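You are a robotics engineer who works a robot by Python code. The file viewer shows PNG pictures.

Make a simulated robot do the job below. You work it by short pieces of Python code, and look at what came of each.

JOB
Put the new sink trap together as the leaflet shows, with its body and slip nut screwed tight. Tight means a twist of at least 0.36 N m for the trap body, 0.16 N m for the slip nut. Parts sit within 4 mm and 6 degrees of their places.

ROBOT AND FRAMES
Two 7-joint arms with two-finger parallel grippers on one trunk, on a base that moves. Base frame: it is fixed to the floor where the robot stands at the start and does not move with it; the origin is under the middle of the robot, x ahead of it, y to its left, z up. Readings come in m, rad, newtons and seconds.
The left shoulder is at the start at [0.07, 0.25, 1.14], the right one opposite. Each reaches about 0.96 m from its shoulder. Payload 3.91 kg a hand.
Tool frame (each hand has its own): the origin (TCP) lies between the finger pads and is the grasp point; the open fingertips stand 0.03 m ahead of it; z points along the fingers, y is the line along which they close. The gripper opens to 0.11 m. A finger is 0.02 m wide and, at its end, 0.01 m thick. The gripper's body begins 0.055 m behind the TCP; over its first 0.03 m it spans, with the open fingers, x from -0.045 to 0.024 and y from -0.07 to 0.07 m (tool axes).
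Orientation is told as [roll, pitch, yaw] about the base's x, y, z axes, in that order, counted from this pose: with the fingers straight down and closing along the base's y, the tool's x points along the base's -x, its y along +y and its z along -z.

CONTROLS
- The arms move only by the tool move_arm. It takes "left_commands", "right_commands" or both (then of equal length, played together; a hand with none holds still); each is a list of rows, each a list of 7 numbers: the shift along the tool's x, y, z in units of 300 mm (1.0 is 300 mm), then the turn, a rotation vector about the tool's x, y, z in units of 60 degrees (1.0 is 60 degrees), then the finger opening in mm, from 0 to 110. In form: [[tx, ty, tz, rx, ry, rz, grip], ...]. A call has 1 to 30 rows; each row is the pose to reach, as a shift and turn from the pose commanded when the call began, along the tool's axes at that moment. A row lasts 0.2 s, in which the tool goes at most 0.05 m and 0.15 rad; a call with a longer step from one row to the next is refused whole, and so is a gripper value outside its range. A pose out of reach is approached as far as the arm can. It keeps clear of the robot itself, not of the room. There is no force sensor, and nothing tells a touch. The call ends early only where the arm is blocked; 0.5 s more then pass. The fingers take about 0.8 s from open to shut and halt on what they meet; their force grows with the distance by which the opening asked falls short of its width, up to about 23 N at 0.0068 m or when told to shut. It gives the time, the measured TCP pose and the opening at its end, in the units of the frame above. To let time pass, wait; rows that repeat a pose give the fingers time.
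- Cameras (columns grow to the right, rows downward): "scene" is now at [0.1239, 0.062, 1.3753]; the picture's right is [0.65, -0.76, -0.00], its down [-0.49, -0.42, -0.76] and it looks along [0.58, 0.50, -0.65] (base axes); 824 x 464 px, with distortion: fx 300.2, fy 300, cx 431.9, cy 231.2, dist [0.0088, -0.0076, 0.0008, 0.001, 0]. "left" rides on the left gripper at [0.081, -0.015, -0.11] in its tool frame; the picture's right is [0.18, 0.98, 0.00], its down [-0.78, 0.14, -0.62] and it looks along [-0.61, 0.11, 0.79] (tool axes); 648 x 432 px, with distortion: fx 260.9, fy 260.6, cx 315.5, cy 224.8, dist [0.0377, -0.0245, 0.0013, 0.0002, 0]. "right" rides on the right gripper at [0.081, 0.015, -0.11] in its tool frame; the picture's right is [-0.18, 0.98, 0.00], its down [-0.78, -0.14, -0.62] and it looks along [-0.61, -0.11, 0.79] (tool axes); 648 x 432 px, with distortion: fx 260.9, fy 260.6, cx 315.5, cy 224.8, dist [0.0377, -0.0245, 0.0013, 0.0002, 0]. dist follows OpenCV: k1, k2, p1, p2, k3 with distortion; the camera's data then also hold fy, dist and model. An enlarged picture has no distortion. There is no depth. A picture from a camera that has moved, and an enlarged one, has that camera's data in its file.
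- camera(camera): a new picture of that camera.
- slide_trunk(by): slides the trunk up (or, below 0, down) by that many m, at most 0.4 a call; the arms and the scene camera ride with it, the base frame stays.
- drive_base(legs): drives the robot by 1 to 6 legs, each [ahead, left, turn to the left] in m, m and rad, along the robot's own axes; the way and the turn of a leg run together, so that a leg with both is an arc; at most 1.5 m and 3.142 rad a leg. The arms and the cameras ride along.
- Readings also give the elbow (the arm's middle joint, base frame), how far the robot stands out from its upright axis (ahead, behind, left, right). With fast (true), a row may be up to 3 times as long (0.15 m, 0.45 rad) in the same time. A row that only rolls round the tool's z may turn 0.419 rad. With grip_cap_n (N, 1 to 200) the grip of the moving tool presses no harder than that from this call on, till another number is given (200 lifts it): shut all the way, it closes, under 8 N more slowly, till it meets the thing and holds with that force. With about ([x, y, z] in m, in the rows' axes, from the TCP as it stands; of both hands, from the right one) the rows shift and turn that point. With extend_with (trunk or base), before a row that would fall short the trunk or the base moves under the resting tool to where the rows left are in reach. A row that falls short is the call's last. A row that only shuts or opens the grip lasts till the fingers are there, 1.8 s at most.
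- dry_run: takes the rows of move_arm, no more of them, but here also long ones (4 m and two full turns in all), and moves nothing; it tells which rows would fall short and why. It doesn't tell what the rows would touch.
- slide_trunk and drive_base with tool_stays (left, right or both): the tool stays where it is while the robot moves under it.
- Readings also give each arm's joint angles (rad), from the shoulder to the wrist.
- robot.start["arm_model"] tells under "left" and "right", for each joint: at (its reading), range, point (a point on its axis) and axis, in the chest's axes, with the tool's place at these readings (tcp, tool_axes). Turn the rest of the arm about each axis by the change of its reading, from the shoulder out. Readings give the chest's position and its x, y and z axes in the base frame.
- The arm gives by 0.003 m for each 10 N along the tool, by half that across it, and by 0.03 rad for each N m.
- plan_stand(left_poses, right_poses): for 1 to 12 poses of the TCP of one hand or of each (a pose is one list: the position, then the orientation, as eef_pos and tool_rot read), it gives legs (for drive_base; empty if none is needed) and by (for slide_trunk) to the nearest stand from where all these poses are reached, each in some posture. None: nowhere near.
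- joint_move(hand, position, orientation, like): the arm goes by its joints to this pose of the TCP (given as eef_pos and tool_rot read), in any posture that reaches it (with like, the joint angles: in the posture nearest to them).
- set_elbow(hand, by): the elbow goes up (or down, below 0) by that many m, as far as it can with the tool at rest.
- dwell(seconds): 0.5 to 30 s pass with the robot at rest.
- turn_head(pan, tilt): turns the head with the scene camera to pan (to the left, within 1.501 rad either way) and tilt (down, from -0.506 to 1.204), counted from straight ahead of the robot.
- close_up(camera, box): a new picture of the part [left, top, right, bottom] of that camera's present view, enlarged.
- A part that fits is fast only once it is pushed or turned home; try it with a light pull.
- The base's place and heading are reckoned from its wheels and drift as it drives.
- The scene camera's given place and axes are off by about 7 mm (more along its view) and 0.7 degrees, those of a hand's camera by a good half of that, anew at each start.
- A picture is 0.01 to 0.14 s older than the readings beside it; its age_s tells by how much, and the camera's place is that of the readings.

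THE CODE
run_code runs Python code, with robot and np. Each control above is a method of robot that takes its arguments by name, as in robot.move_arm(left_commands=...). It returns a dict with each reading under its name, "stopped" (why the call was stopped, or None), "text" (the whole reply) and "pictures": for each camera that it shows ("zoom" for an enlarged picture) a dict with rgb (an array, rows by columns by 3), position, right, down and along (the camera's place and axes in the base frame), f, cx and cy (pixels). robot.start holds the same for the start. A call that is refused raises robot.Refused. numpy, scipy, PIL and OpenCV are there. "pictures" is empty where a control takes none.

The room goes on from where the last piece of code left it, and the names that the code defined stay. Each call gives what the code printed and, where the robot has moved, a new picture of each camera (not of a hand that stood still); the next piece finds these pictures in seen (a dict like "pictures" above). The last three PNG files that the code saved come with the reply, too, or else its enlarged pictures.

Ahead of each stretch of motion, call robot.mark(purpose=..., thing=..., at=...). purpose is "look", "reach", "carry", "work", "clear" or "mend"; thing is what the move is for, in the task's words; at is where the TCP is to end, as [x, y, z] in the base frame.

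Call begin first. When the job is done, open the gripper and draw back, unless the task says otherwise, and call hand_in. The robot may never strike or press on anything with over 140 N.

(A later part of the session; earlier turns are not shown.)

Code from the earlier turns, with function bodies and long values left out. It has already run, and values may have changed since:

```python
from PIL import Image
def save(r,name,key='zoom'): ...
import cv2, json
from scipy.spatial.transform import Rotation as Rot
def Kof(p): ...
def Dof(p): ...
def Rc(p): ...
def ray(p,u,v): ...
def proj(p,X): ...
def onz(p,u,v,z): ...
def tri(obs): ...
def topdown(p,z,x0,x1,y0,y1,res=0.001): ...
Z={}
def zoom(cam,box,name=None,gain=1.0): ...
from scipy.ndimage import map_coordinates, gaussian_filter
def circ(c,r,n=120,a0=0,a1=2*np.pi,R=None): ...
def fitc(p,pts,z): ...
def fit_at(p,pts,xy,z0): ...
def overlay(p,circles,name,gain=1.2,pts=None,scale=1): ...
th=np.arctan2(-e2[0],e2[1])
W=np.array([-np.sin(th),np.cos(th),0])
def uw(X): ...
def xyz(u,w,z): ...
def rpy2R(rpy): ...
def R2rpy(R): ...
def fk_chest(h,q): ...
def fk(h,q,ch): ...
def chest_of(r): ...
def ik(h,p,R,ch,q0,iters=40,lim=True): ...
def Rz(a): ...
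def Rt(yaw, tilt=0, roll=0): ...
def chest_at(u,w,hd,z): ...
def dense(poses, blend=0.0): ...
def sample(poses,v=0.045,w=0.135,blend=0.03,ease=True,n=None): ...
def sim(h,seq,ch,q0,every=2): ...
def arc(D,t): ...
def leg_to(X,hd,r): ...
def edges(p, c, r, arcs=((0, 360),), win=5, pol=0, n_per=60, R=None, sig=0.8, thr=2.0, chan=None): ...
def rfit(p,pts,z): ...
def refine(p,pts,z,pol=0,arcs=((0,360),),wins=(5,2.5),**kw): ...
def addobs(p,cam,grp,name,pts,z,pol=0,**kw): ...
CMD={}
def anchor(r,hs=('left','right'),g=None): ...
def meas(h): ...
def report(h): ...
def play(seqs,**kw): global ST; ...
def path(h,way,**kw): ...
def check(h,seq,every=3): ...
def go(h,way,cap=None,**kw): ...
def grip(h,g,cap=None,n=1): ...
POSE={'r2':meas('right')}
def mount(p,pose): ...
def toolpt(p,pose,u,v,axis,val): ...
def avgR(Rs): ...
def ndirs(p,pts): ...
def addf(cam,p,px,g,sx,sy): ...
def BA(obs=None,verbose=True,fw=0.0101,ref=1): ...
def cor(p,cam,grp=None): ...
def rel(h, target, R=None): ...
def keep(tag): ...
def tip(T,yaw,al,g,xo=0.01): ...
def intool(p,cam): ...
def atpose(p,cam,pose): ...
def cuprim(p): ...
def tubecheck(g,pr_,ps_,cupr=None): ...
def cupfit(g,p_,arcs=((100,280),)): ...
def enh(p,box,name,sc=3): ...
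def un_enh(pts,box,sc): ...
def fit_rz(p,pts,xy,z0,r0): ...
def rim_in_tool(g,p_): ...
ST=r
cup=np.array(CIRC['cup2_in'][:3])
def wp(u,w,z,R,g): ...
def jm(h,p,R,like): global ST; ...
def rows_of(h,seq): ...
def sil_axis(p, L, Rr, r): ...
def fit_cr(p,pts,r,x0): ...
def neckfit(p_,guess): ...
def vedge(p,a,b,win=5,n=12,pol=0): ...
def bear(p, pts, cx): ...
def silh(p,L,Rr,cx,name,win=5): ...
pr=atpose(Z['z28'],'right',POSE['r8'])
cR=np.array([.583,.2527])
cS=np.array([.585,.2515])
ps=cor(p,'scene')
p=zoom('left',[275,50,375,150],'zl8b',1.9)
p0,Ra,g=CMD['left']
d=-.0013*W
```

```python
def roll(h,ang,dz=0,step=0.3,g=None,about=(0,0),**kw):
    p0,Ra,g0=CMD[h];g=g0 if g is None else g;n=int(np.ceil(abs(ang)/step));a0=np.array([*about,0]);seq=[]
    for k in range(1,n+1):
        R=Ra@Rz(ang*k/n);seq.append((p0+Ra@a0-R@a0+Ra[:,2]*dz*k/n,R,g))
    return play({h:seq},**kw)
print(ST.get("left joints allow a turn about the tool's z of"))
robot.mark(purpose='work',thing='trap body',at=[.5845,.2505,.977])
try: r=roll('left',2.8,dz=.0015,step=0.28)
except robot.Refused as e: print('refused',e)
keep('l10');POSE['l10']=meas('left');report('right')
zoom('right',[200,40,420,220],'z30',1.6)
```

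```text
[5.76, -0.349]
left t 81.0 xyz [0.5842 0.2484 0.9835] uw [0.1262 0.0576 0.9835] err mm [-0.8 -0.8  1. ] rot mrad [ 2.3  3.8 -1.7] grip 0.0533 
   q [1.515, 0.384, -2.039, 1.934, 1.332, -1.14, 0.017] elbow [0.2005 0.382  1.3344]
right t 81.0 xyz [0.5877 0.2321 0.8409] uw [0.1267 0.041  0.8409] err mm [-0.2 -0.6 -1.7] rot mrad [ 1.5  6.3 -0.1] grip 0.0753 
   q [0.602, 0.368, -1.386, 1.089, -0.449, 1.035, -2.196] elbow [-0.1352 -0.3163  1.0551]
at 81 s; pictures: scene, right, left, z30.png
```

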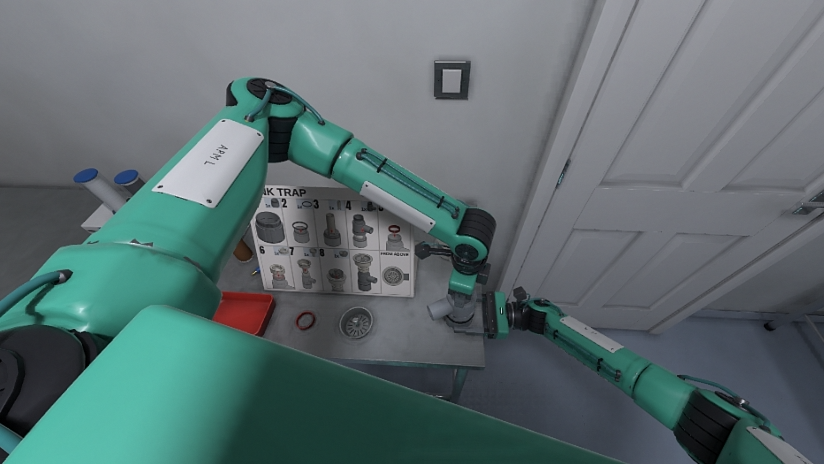

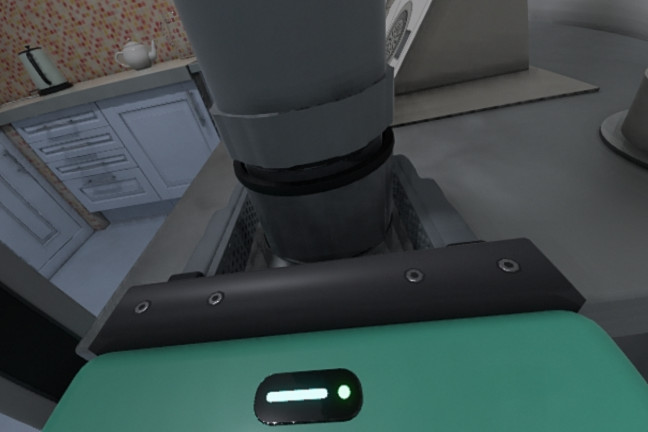

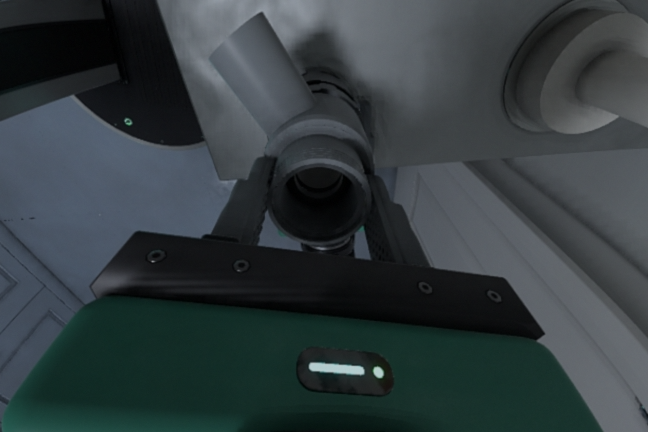

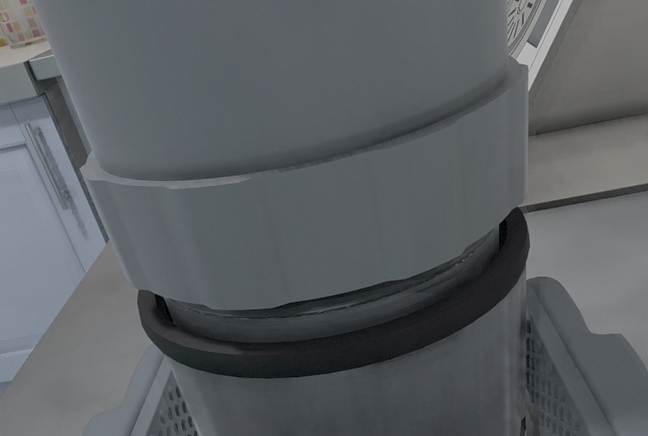

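```python
r=roll('left',2.8,dz=.002,step=0.28)
keep('l11');POSE['l11']=meas('left');report('right');print(ST.get("left joints allow a turn about the tool's z of"))
zoom('right',[200,40,420,220],'z31',1.6)
zoom('left',[235,100,405,270],'zl11',1.6)
```

```text
left t 83.3 xyz [0.5841 0.2486 0.9832] uw [0.1261 0.0578 0.9832] err mm [-0.9 -0.6  2.7] rot mrad [ 2.9  0.8 -1.9] grip 0.0533 
   q [1.676, 0.29, -2.231, 1.936, 1.426, -0.953, -2.74] elbow [0.2018 0.3474 1.392 ]
right t 83.3 xyz [0.5879 0.2305 0.8411] uw [0.1266 0.0393 0.8411] err mm [ 0.  -2.2 -1.5] rot mrad [ 2.9  1.6 -1. ] grip 0.0753 
   q [0.604, 0.372, -1.382, 1.094, -0.45, 1.035, -2.196] elbow [-0.1371 -0.3157  1.0549]
[0.175, -5.934]
at 83 s; pictures: scene, right, left, z31.png, zl11.png
```

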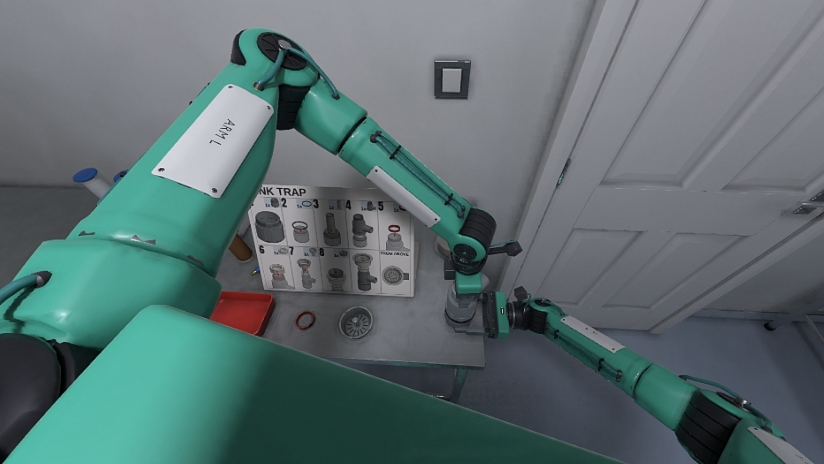

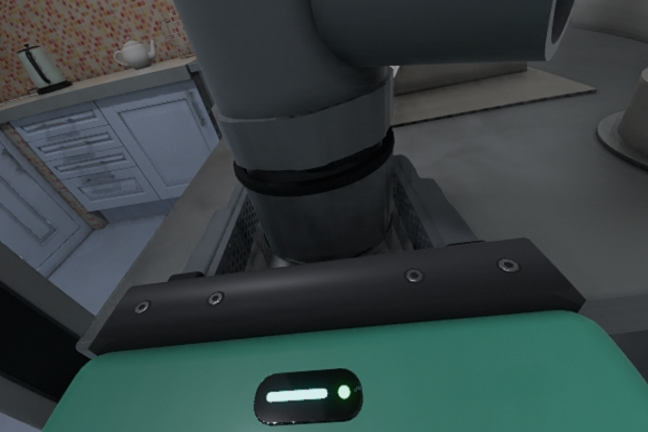

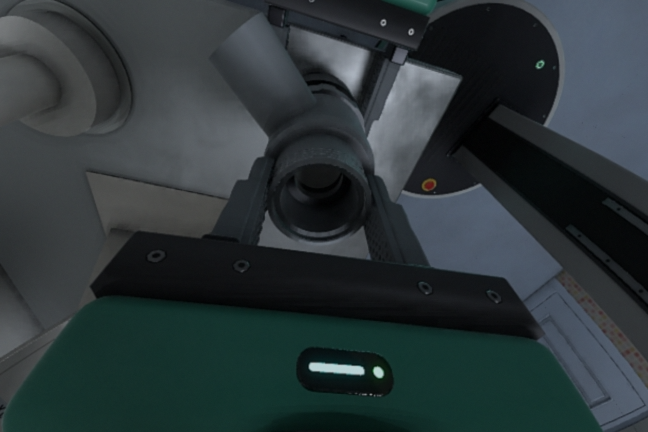

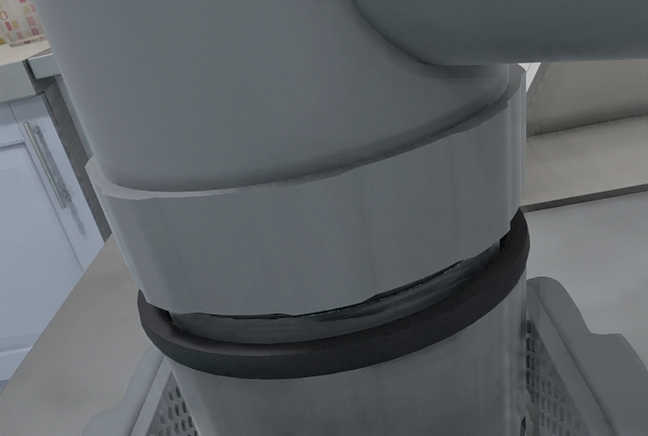

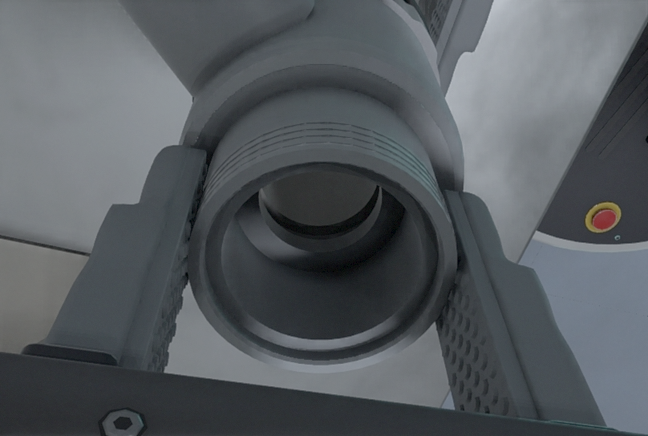

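```python
def gap(nm,save=None):
    p=intool(zoom('right',[200,40,420,220],nm,1.6),'right');return p
def rewind(h,ang,g_open,dz=0):
    p0,Ra,g=CMD[h];n=int(np.ceil(abs(ang)/0.41))
    seq=[(p0,Ra,g_open)]+[(p0+Ra[:,2]*dz*k/n,Ra@Rz(-ang*k/n),g_open) for k in range(1,n+1)]
    return play({h:seq})
r=rewind('left',5.65,70,dz=-.002)
print(neckfit(zoom('left',[235,100,405,270],'zl12',1.6),[0,0,.006]))
```

```text
left t 87.0 xyz [0.5867 0.2494 0.9808] uw [0.1288 0.0581 0.9808] err mm [ 1.7  0.2 -1.7] rot mrad [0.9 5.  6.2] grip 0.0707 
   q [1.269, 0.463, -1.761, 1.93, 1.197, -1.375, 2.791] elbow [0.1816 0.4174 1.2518]
[0.0003 0.0005 0.0048 0.0271 0.0003]
at 87 s; pictures: scene, left, zl12.png
```

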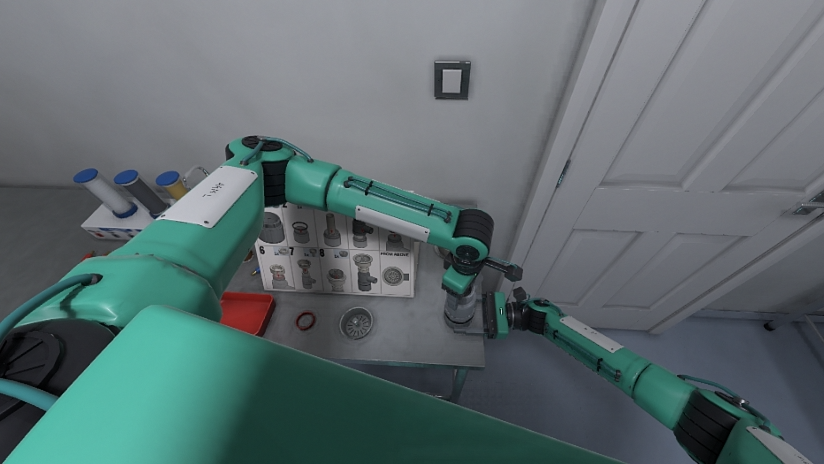

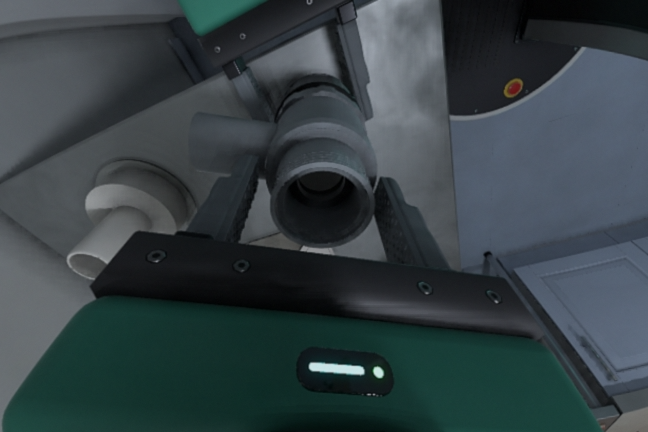

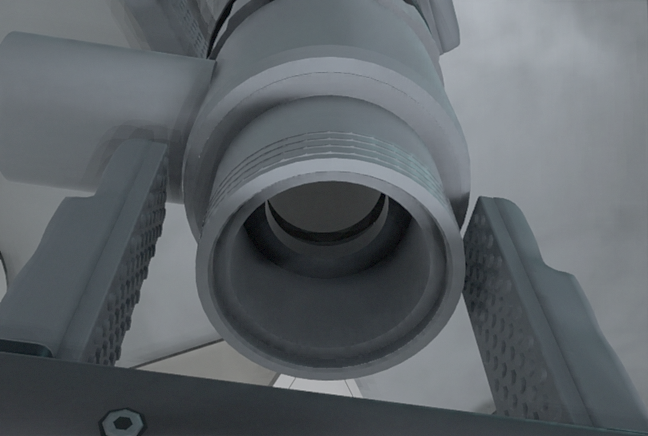

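```python
r=grip('left',0,cap=12)
r=roll('left',5.6,dz=.0025,step=0.35)
keep('l13');POSE['l13']=meas('left');report('right')
zoom('right',[200,40,420,220],'z32',1.6)
```

```text
left t 88.3 xyz [0.5848 0.2492 0.9813] uw [0.1269 0.0583 0.9813] err mm [-0.2 -0.  -1.2] rot mrad [ 4.4  5.8 -2.7] grip 0.0534 
   q [1.271, 0.459, -1.761, 1.93, 1.197, -1.377, 2.787] elbow [0.1782 0.4132 1.2552]
left t 92.0 xyz [0.5842 0.2494 0.9796] uw [0.1264 0.0586 0.9796] err mm [-0.8  0.2 -0.4] rot mrad [ 3.2  3.1 -0.9] grip 0.0534 
   q [1.676, 0.281, -2.239, 1.93, 1.428, -0.942, -2.688] elbow [0.2014 0.3453 1.3931]
right t 92.0 xyz [0.5866 0.2319 0.8425] uw [0.1255 0.041  0.8425] err mm [-1.3 -0.8 -0.1] rot mrad [4.5 5.5 0.9] grip 0.0751 
   q [0.6, 0.37, -1.379, 1.094, -0.452, 1.035, -2.194] elbow [-0.1371 -0.3157  1.0497]
at 92 s; pictures: scene, right, left, z32.png
```

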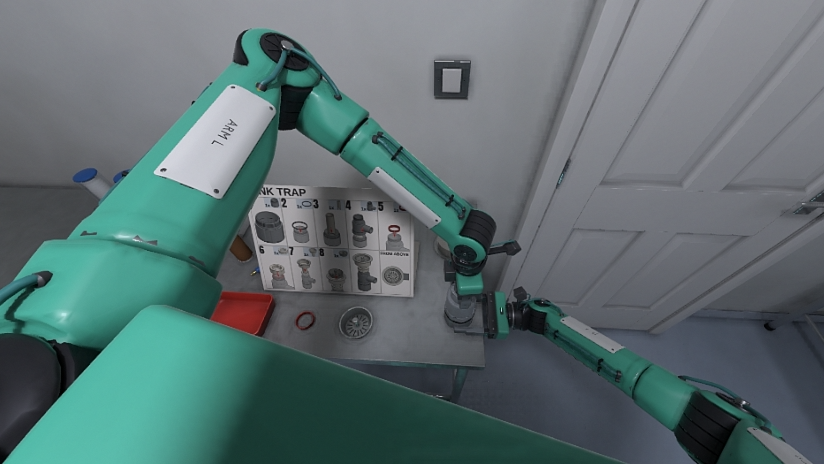

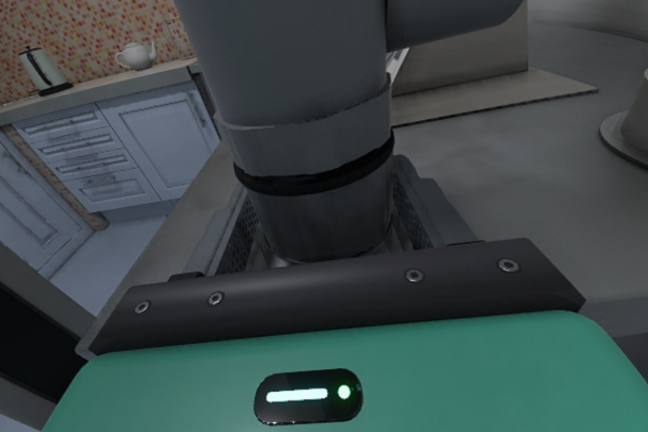

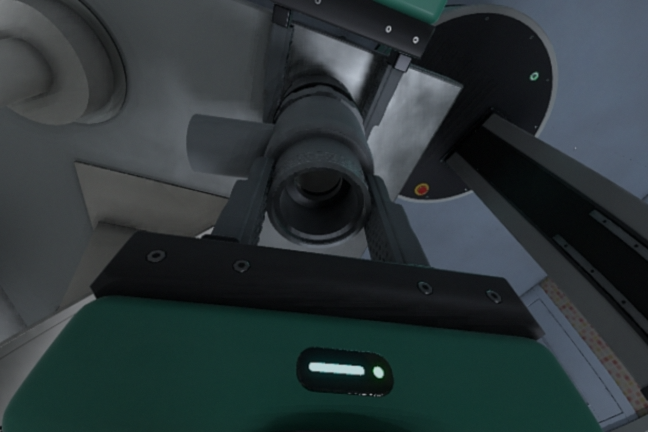

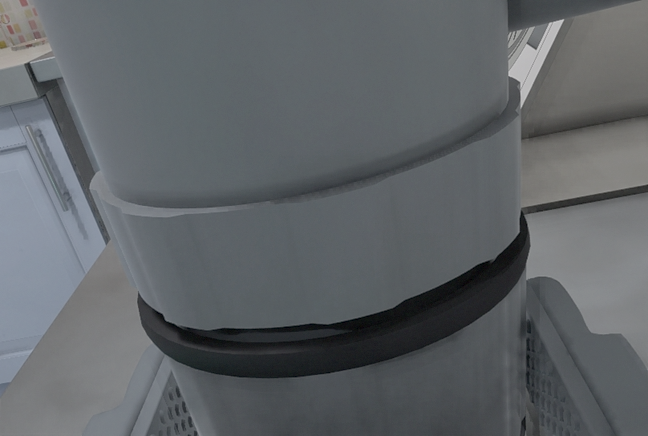

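```python
r=rewind('left',5.6,70)
r=grip('left',0,cap=12)
ref=robot.camera(camera='left')['pictures']['left']['rgb'];Image.fromarray(ref).save('a.png')
r=roll('left',3.5,dz=.0017,step=0.35)
keep('l14');report('right')
zoom('right',[200,40,420,220],'z33',1.6)
```

```text
left t 95.6 xyz [0.5844 0.2478 0.98  ] uw [0.1263 0.057  0.98  ] err mm [-0.6 -1.4  0. ] rot mrad [2.2 5.6 4.2] grip 0.0706 
   q [1.276, 0.457, -1.768, 1.929, 1.203, -1.37, 2.791] elbow [0.1817 0.4146 1.2564]
left t 96.8 xyz [0.5843 0.2472 0.9806] uw [0.1261 0.0564 0.9806] err mm [-0.7 -2.   0.6] rot mrad [-2.1  3.   2.2] grip 0.0532 
   q [1.274, 0.461, -1.768, 1.936, 1.197, -1.367, 2.793] elbow [0.1798 0.4202 1.2535]
left t 99.2 xyz [0.5853 0.2498 0.9795] uw [0.1275 0.0588 0.9795] err mm [0.3 0.6 1.2] rot mrad [ 2.   2.2 -0.8] grip 0.0532 
   q [1.566, 0.356, -2.108, 1.93, 1.356, -1.073, -0.618] elbow [0.2035 0.3718 1.3515]
right t 99.2 xyz [0.5874 0.2314 0.8404] uw [0.1262 0.0403 0.8404] err mm [-0.5 -1.3 -2.2] rot mrad [ 2.7  3.2 -2.1] grip 0.075 
   q [0.602, 0.37, -1.381, 1.096, -0.454, 1.033, -2.194] elbow [-0.1366 -0.3175  1.0517]
at 99 s; pictures: scene, right, left, a.png, z33.png
```

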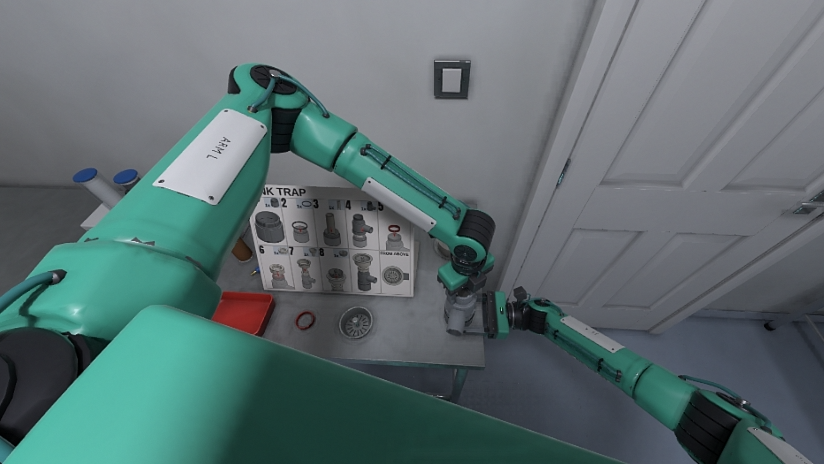

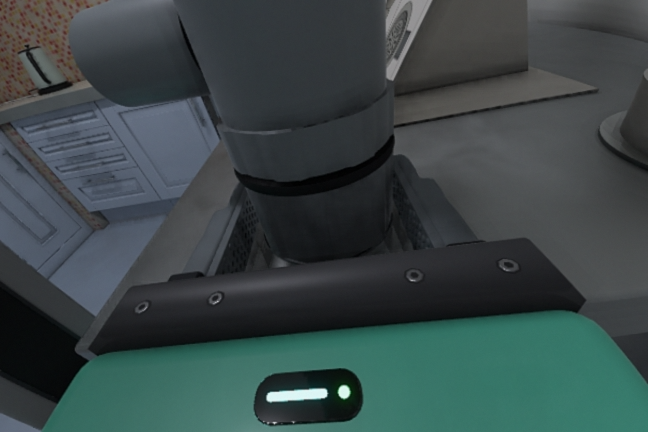

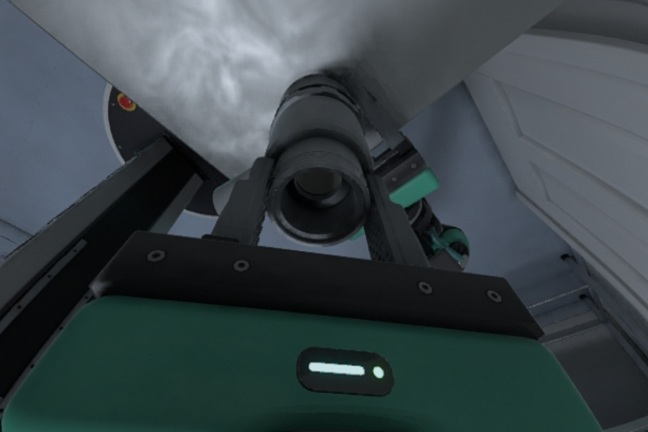

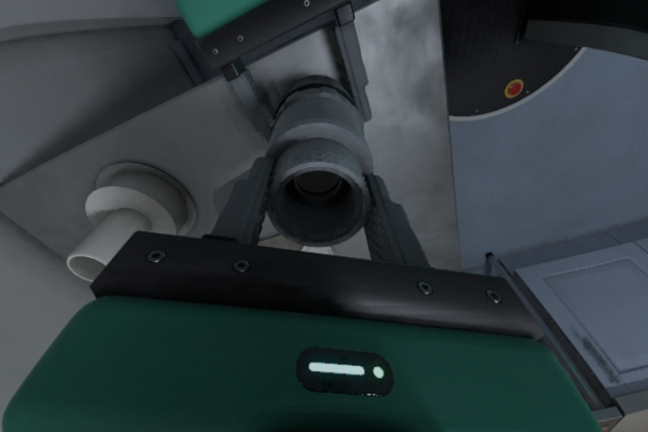

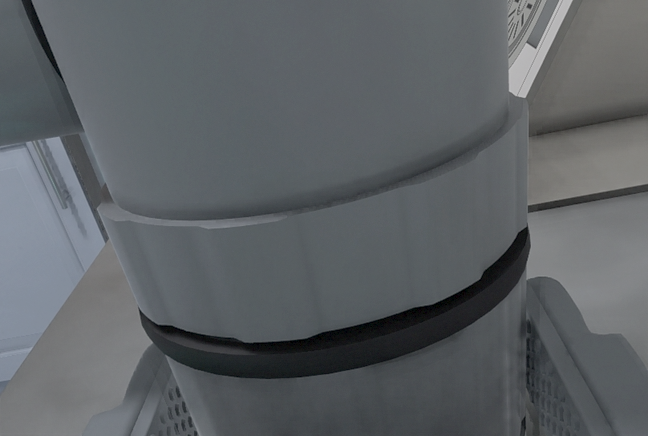

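```python
zoom('left',[190,60,450,260],'zl14',1.7)
r=roll('left',2.1,dz=.001,step=0.3)
keep('l15');report('right')
zoom('left',[190,60,450,260],'zl15',1.7)
zoom('right',[200,40,420,220],'z34',1.6)
```

```text
left t 101.2 xyz [0.5851 0.2492 0.9772] uw [0.1272 0.0582 0.9772] err mm [ 0.1 -0.  -0.1] rot mrad [ 1.9  0.6 -2.9] grip 0.0532 
   q [1.674, 0.283, -2.243, 1.932, 1.422, -0.937, -2.686] elbow [0.2041 0.3443 1.3897]
right t 101.2 xyz [0.5874 0.2317 0.8404] uw [0.1263 0.0406 0.8404] err mm [-0.5 -1.  -2.2] rot mrad [1.7 3.4 1.9] grip 0.075 
   q [0.604, 0.372, -1.386, 1.1, -0.45, 1.028, -2.194] elbow [-0.1366 -0.3175  1.0517]
at 101 s; pictures: scene, left, zl14.png, zl15.png, z34.png
```

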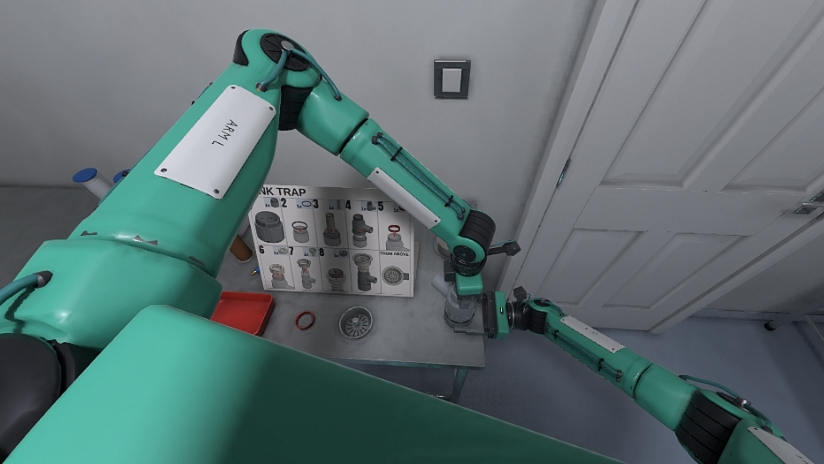

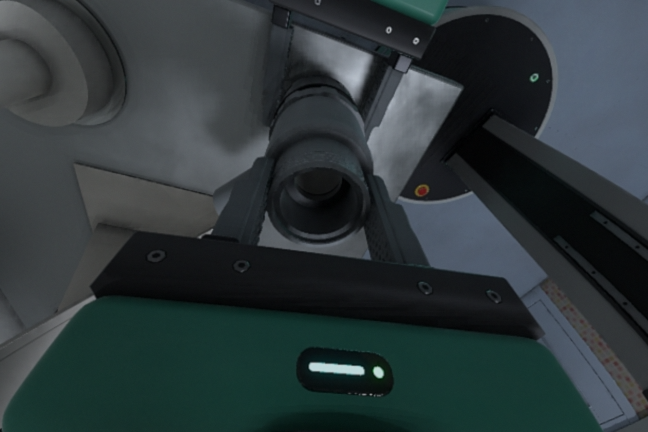

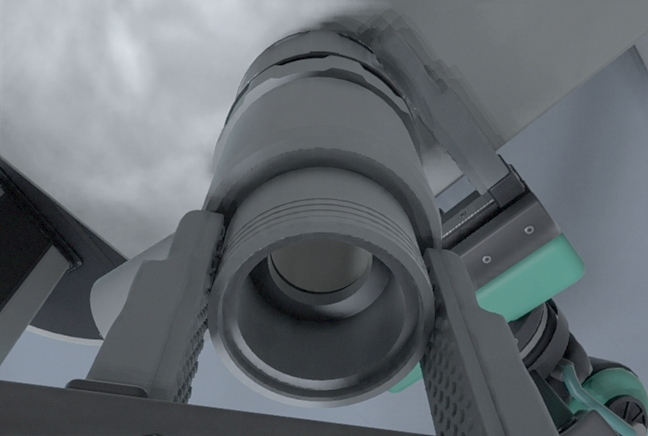

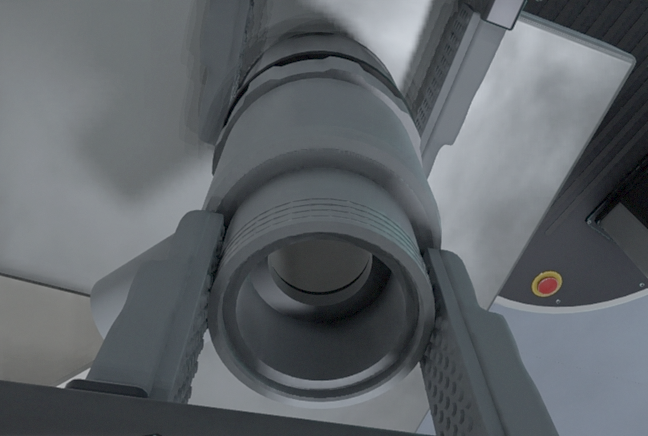

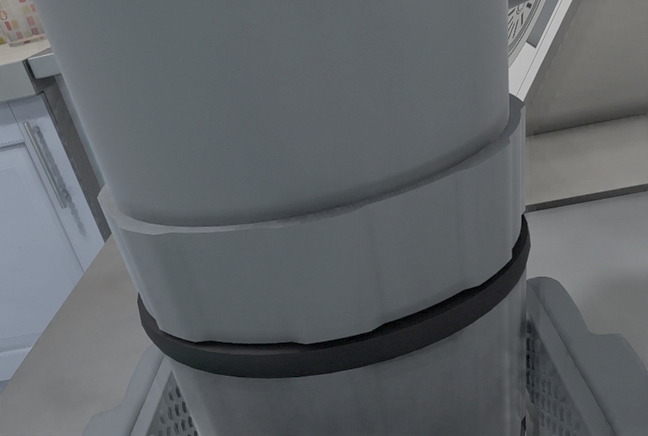

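```python
r=rewind('left',4.9,70)
r=grip('left',0,cap=12)
def gray(p): return p['rgb'].astype('f4').mean(2)
def bgshot(): return zoom('right',[20,60,200,210])
def bgrot(p0_,p1_):
    a,b=gray(p0_),gray(p1_);win=cv2.createHanningWindow(a.shape[::-1],cv2.CV_32F)
    (dx,dy),_=cv2.phaseCorrelate(a,b,win);return np.round(np.array([dx,dy])/p0_['f']*1e3,1)
def yawerr(h):
    return np.round(Rot.from_matrix(meas(h)[1]@CMD[h][1].T).as_rotvec()[2]*1e3,1)
BG0=bgshot();zoom('left',[190,60,450,260],'zl16',1.7)
def step(ang,dz=None,h='left',st_=0.15):
    import io,contextlib
    with contextlib.redirect_stdout(io.StringIO()): r=roll(h,ang,dz=ang*.003/6.28 if dz is None else dz,step=st_)
    print('step',ang,r['stopped'],'yaw err L',yawerr('left'),'R',yawerr('right'),'bg mrad',bgrot(BG0,bgshot()),'q7',ST['left_joint angles'][6],'grip',ST['left_grip_width'],ST['right_grip_width'],'z err',np.round((meas(h)[0]-CMD[h][0])*1e3,1))
    return yawerr('left')
tot=0
for a in(1.2,.6,.45,.45):
    e=step(a,st_=0.3 if a>1 else .15);tot+=a
    if e>8: break
print(tot)
zoom('left',[190,60,450,260],'zl17',1.7)
zoom('right',[200,40,420,220],'z35',1.6)
```

```text
left t 104.4 xyz [0.5851 0.2498 0.9778] uw [0.1273 0.0588 0.9778] err mm [0.1 0.6 0.5] rot mrad [1.2 4.1 5.2] grip 0.0701 
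   q [1.347, 0.447, -1.854, 1.934, 1.237, -1.299, 2.117] elbow [0.1898 0.4092 1.2785]
left t 105.6 xyz [0.5853 0.2499 0.9791] uw [0.1276 0.0589 0.9791] err mm [0.3 0.7 1.8] rot mrad [3.9 3.3 5.2] grip 0.0529 
   q [1.347, 0.445, -1.852, 1.932, 1.237, -1.3, 2.119] elbow [0.1898 0.4092 1.2785]
step 1.2 None yaw err L -1.8 R 3.0 bg mrad [-5.3 -3.4] q7 0.951 grip 0.0528 0.075 z err [-1.7 -0.   1.8]
step 0.6 None yaw err L -3.8 R -0.1 bg mrad [-3.9 -1.1] q7 0.361 grip 0.0528 0.075 z err [-1.3 -0.3  1.8]
step 0.45 None yaw err L 6.2 R -9.1 bg mrad [-16.6   4.7] q7 -0.072 grip 0.0528 0.075 z err [-1.  -0.5  0.6]
step 0.45 None yaw err L 14.2 R -16.0 bg mrad [-26.8   5.3] q7 -0.501 grip 0.0533 0.075 z err [-0.1 -0.3  1.4]
2.7
at 110 s; pictures: scene, right, left, zl16.png, zl17.png, z35.png
```

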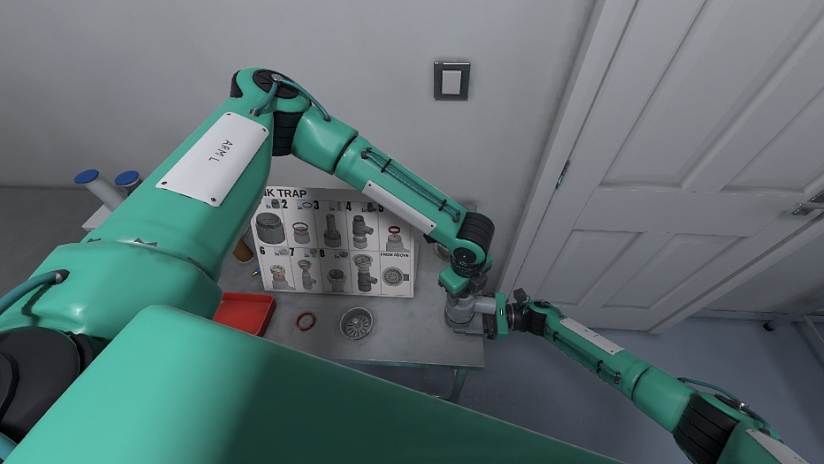

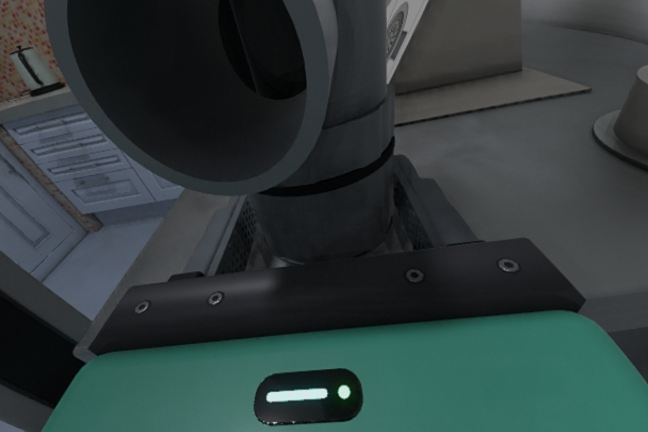

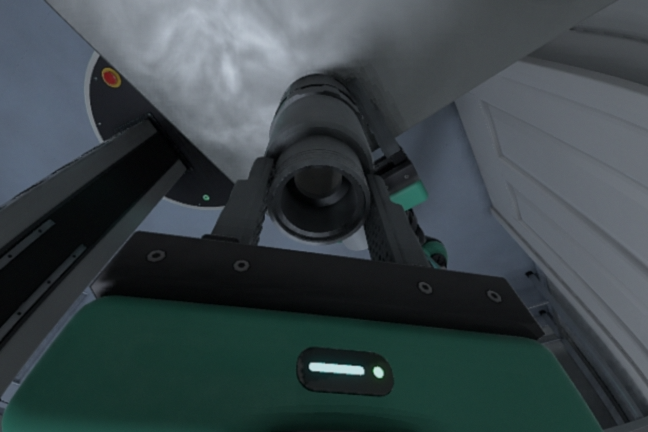

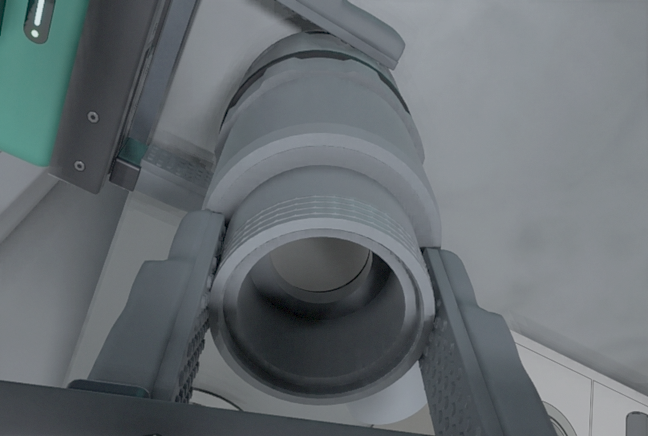

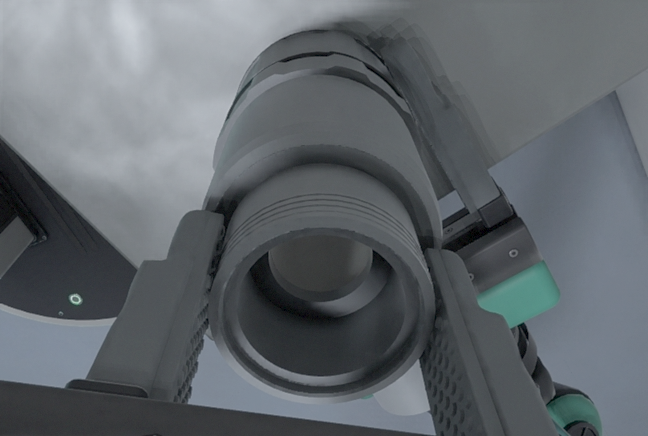

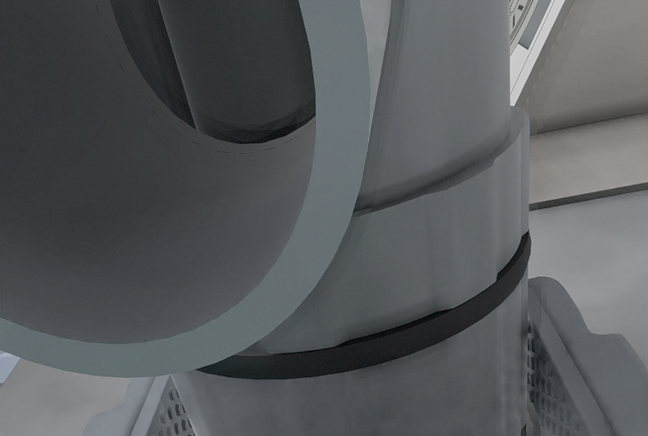

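```python
import io,contextlib
with contextlib.redirect_stdout(io.StringIO()): r=roll('left',0.12,step=.06,grip_cap_n=16)
print('yaw err L',yawerr('left'),'R',yawerr('right'),ST['left_joint angles'],ST['left_grip_width'])
zoom('left',[190,60,450,260],'zl18',1.7)
```

```text
yaw err L 14.2 R -14.0 [1.557, 0.353, -2.115, 1.925, 1.346, -1.065, -0.621] 0.0535
at 111 s; pictures: scene, left, zl18.png
```

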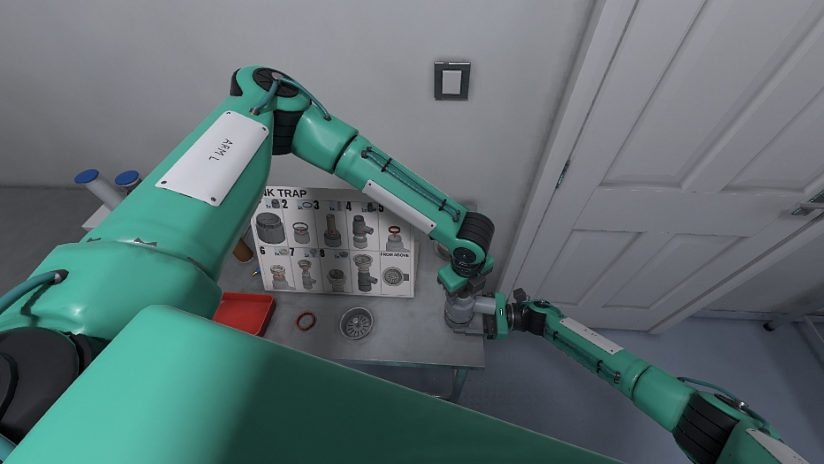

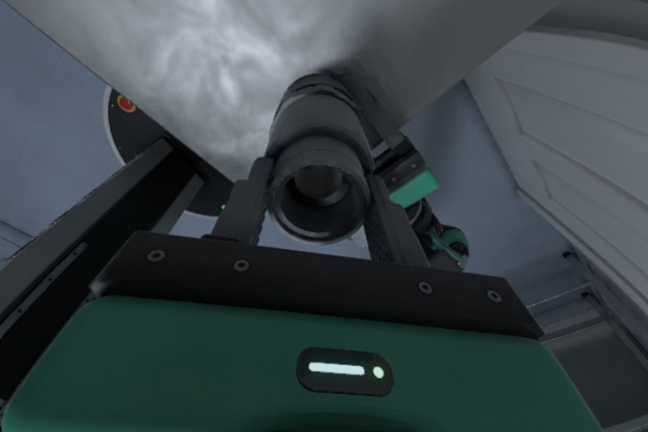

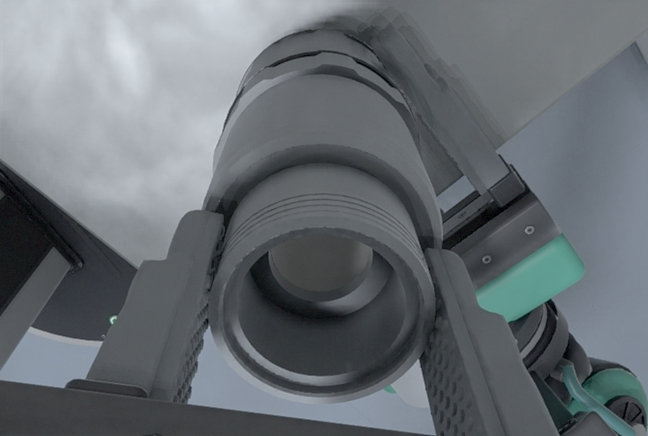

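```python
p_a=zoom('right',[20,0,420,230])
r=grip('left',0,cap=18,n=2)
with contextlib.redirect_stdout(io.StringIO()): r=roll('left',0.1,step=.05)
print('yaw err L',yawerr('left'),'R',yawerr('right'),ST['left_joint angles'],ST['left_grip_width'])
zoom('left',[190,60,450,260],'zl19',1.7)
p_b=zoom('right',[20,0,420,230])
Image.fromarray((255*(np.vstack([p_a['rgb'],p_b['rgb']])/255.)**(1/1.7)).astype('u1')).save('a.png')
```

```text
left t 111.6 xyz [0.5838 0.2481 0.9774] uw [0.1258 0.0574 0.9774] err mm [-1.2 -1.1  1.4] rot mrad [-0.8  2.1 10.2] grip 0.0535 
   q [1.557, 0.353, -2.114, 1.923, 1.347, -1.065, -0.623] elbow [0.1995 0.3695 1.3521]
yaw err L 14.3 R -18.1 [1.56, 0.347, -2.121, 1.922, 1.349, -1.063, -0.717] 0.0534
at 112 s; pictures: scene, left, zl19.png, a.png
```

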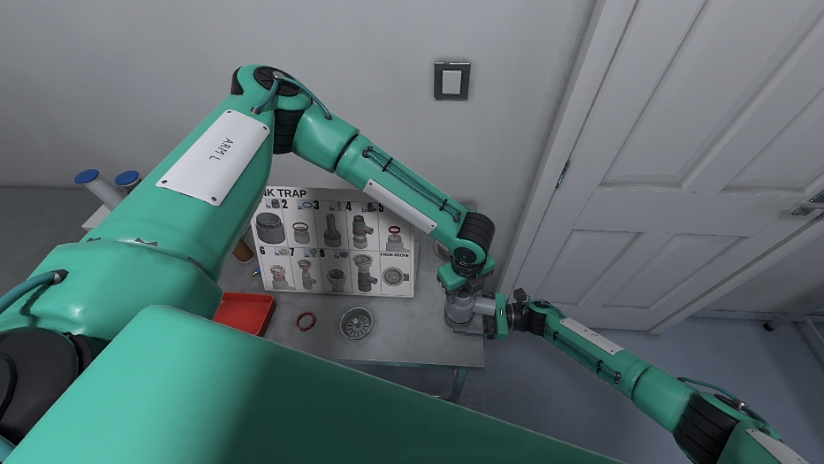

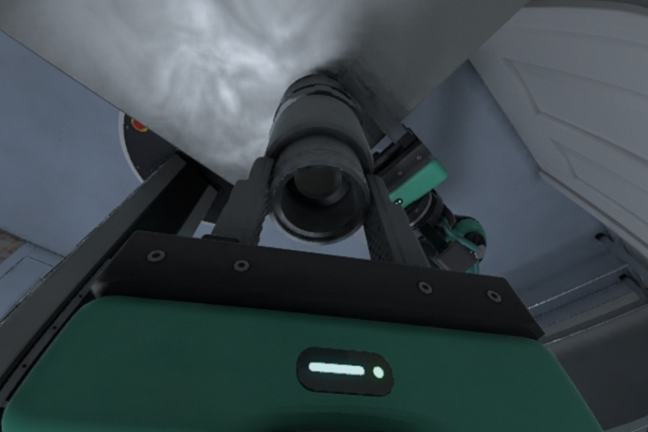

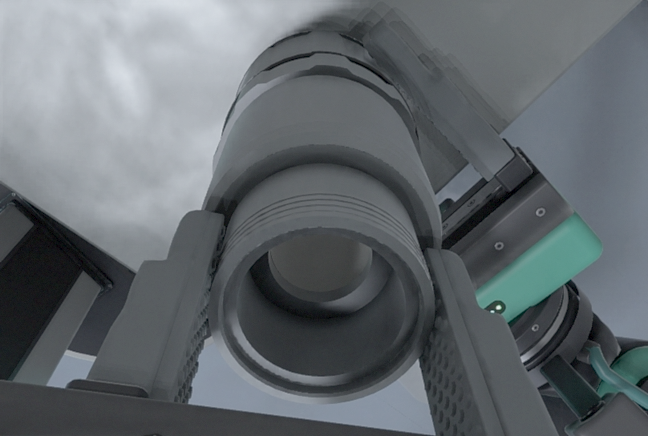

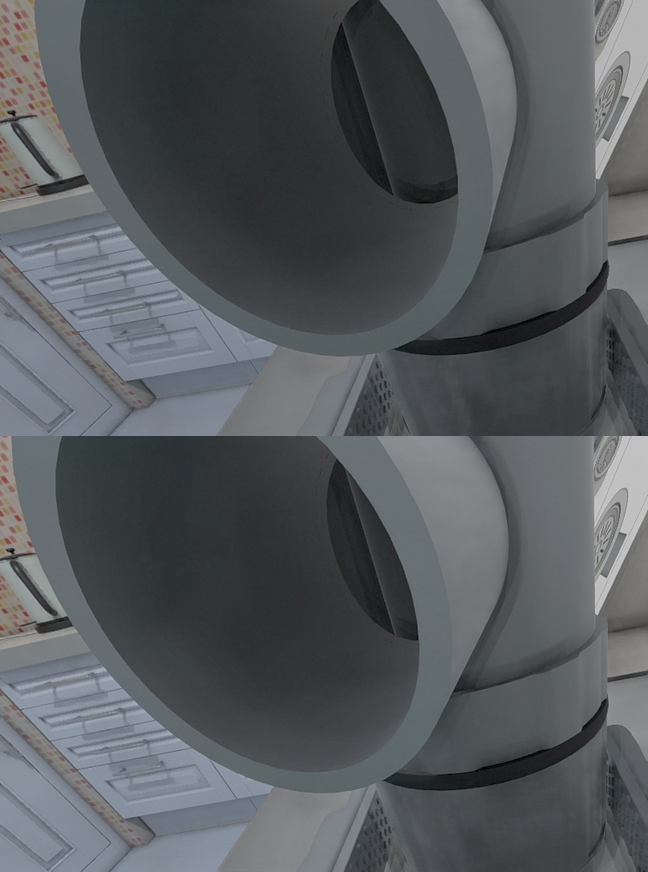

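```python
b0=zoom('right',[5,190,125,290])
robot.mark(purpose='clear',thing='trap body',at=[.585,.249,1.03])
r=grip('left',72,cap=200)
print('spring-back',bgrot(b0,zoom('right',[5,190,125,290])),yawerr('left'),yawerr('right'))
keep('l20');POSE['l20']=meas('left');print(neckfit(zoom('left',[235,100,405,270]),[0,0,.006]))
pw=cor(Z['zs2_front'],'scene','s2');wsh,_=refine(pw,[(81,235),(110,175),(175,146),(222,162),(234,198),(205,255),(140,283),(95,270)],.826,0,wins=(3,2),chan=(1,-.5,-.5));print(wsh,uw(wsh[:3]))
p0,Ra,g=CMD['left']
print(np.degrees(R2rpy(Ra)[2]-th))
seq=path('left',[p0+[0,0,.05],(xyz(.115,.2,1.04),Rt(-95),72),(xyz(.095,.42,.97),Rt(-35),70),([wsh[0],wsh[1],.885],Rt(-20),66)],blend=0.025)
q=check('left',seq)
robot.mark(purpose='reach',thing='red washer',at=[float(wsh[0]),float(wsh[1]),.85])
r=play({'left':seq});keep('l21');POSE['l21']=meas('left')
zoom('left',[265,90,375,190],'zl21',1.4)
zoom('scene',[425,255,505,335],'zl21s',1.4)
```

```text
left t 113.0 xyz [0.5849 0.2479 0.9754] uw [0.1268 0.057  0.9754] err mm [-0.1 -1.3 -0.6] rot mrad [4.3 1.1 2.3] grip 0.0723 
   q [1.559, 0.346, -2.122, 1.918, 1.347, -1.059, -0.731] elbow [0.2013 0.3697 1.3546]
spring-back [ 22.9 -15.7] 2.3 4.0
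[-0.0004  0.0005  0.0073  0.0271  0.0002]
[0.4786 0.6369 0.826  0.0234 0.    ] [0.0934 0.4588 0.826 ]
-149.54593286170385
0 [0.127 0.058 1.007] q [ 1.61  0.37 -2.1   1.96  1.4  -1.08 -0.74] elbow [0.203 0.376 1.373] 
3 [0.122 0.113 1.031] q [ 1.66  0.53 -2.1   2.1   1.38 -1.11 -0.4 ] elbow [0.192 0.437 1.388] 
6 [0.117 0.172 1.037] q [ 1.67  0.7  -2.12  2.21  1.32 -1.13 -0.06] elbow [0.17  0.502 1.388] 
9 [0.111 0.243 1.026] q [ 1.65  0.91 -2.18  2.29  1.23 -1.14  0.23] elbow [0.128 0.576 1.378] 
12 [0.104 0.326 1.   ] q [ 1.61  1.16 -2.24  2.31  1.13 -1.11  0.43] elbow [0.058 0.65  1.363] 
15 [0.096 0.409 0.973] q [ 1.58  1.4  -2.28  2.27  1.07 -1.05  0.58] elbow [-0.023  0.702  1.356] 
18 [0.093 0.459 0.885] q [ 1.41  1.36 -2.35  2.07  0.96 -0.81  0.86] elbow [-0.013  0.696  1.339] 
19 rows; every row is in reach
left t 117.5 xyz [0.4767 0.6412 0.8862] uw [0.0923 0.4634 0.8862] err mm [-1.9  4.3  1.2] rot mrad [0.2 1.  1.2] grip 0.0657 
   q [1.269, 1.401, -2.175, 2.084, 0.967, -0.852, 0.827] elbow [-0.026   0.706   1.3285]
at 117 s; pictures: scene, right, left, zl21.png, zl21s.png
```

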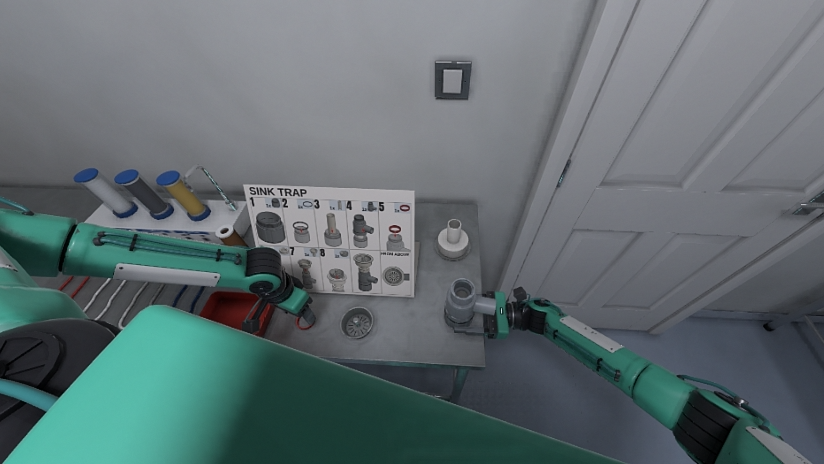

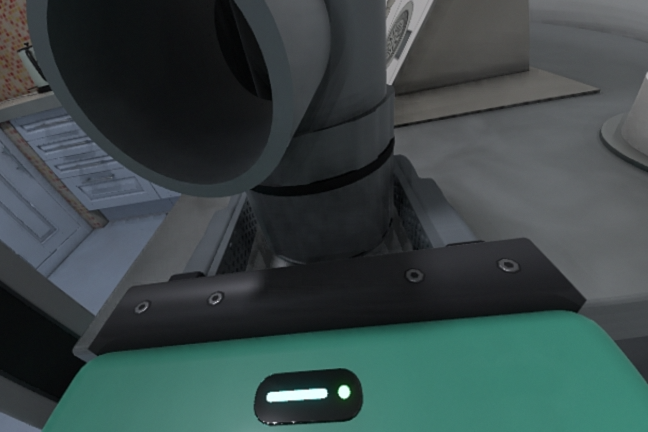

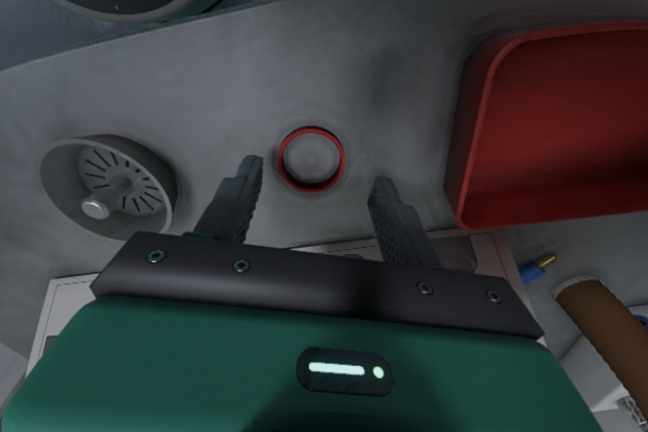

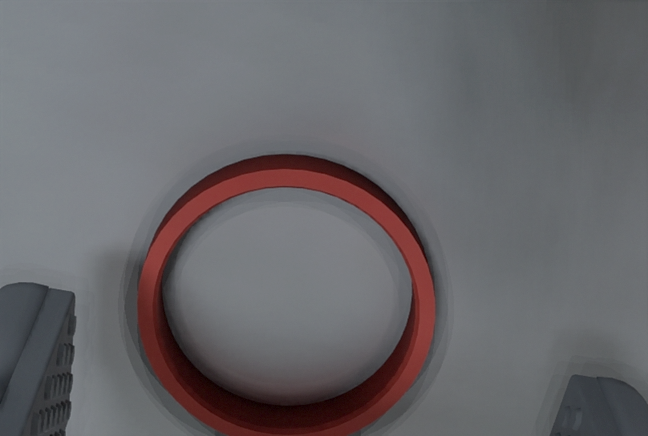

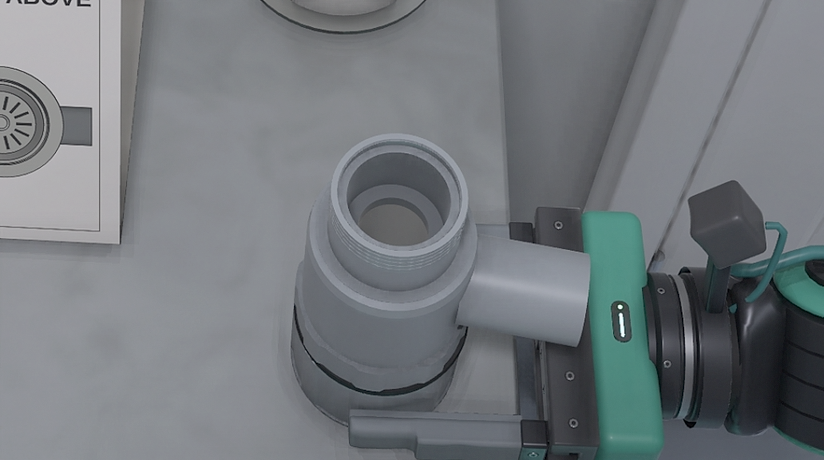

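```python
p=zoom('left',[268,115,358,205],'zl21b',1.4)
zoom('scene',[380,196,412,245],'zl21c',1.3)
zoom('scene',[388,221,404,238],'zl21d',1.3)
```

```text
at 117 s; pictures: zl21b.png, zl21c.png, zl21d.png
```

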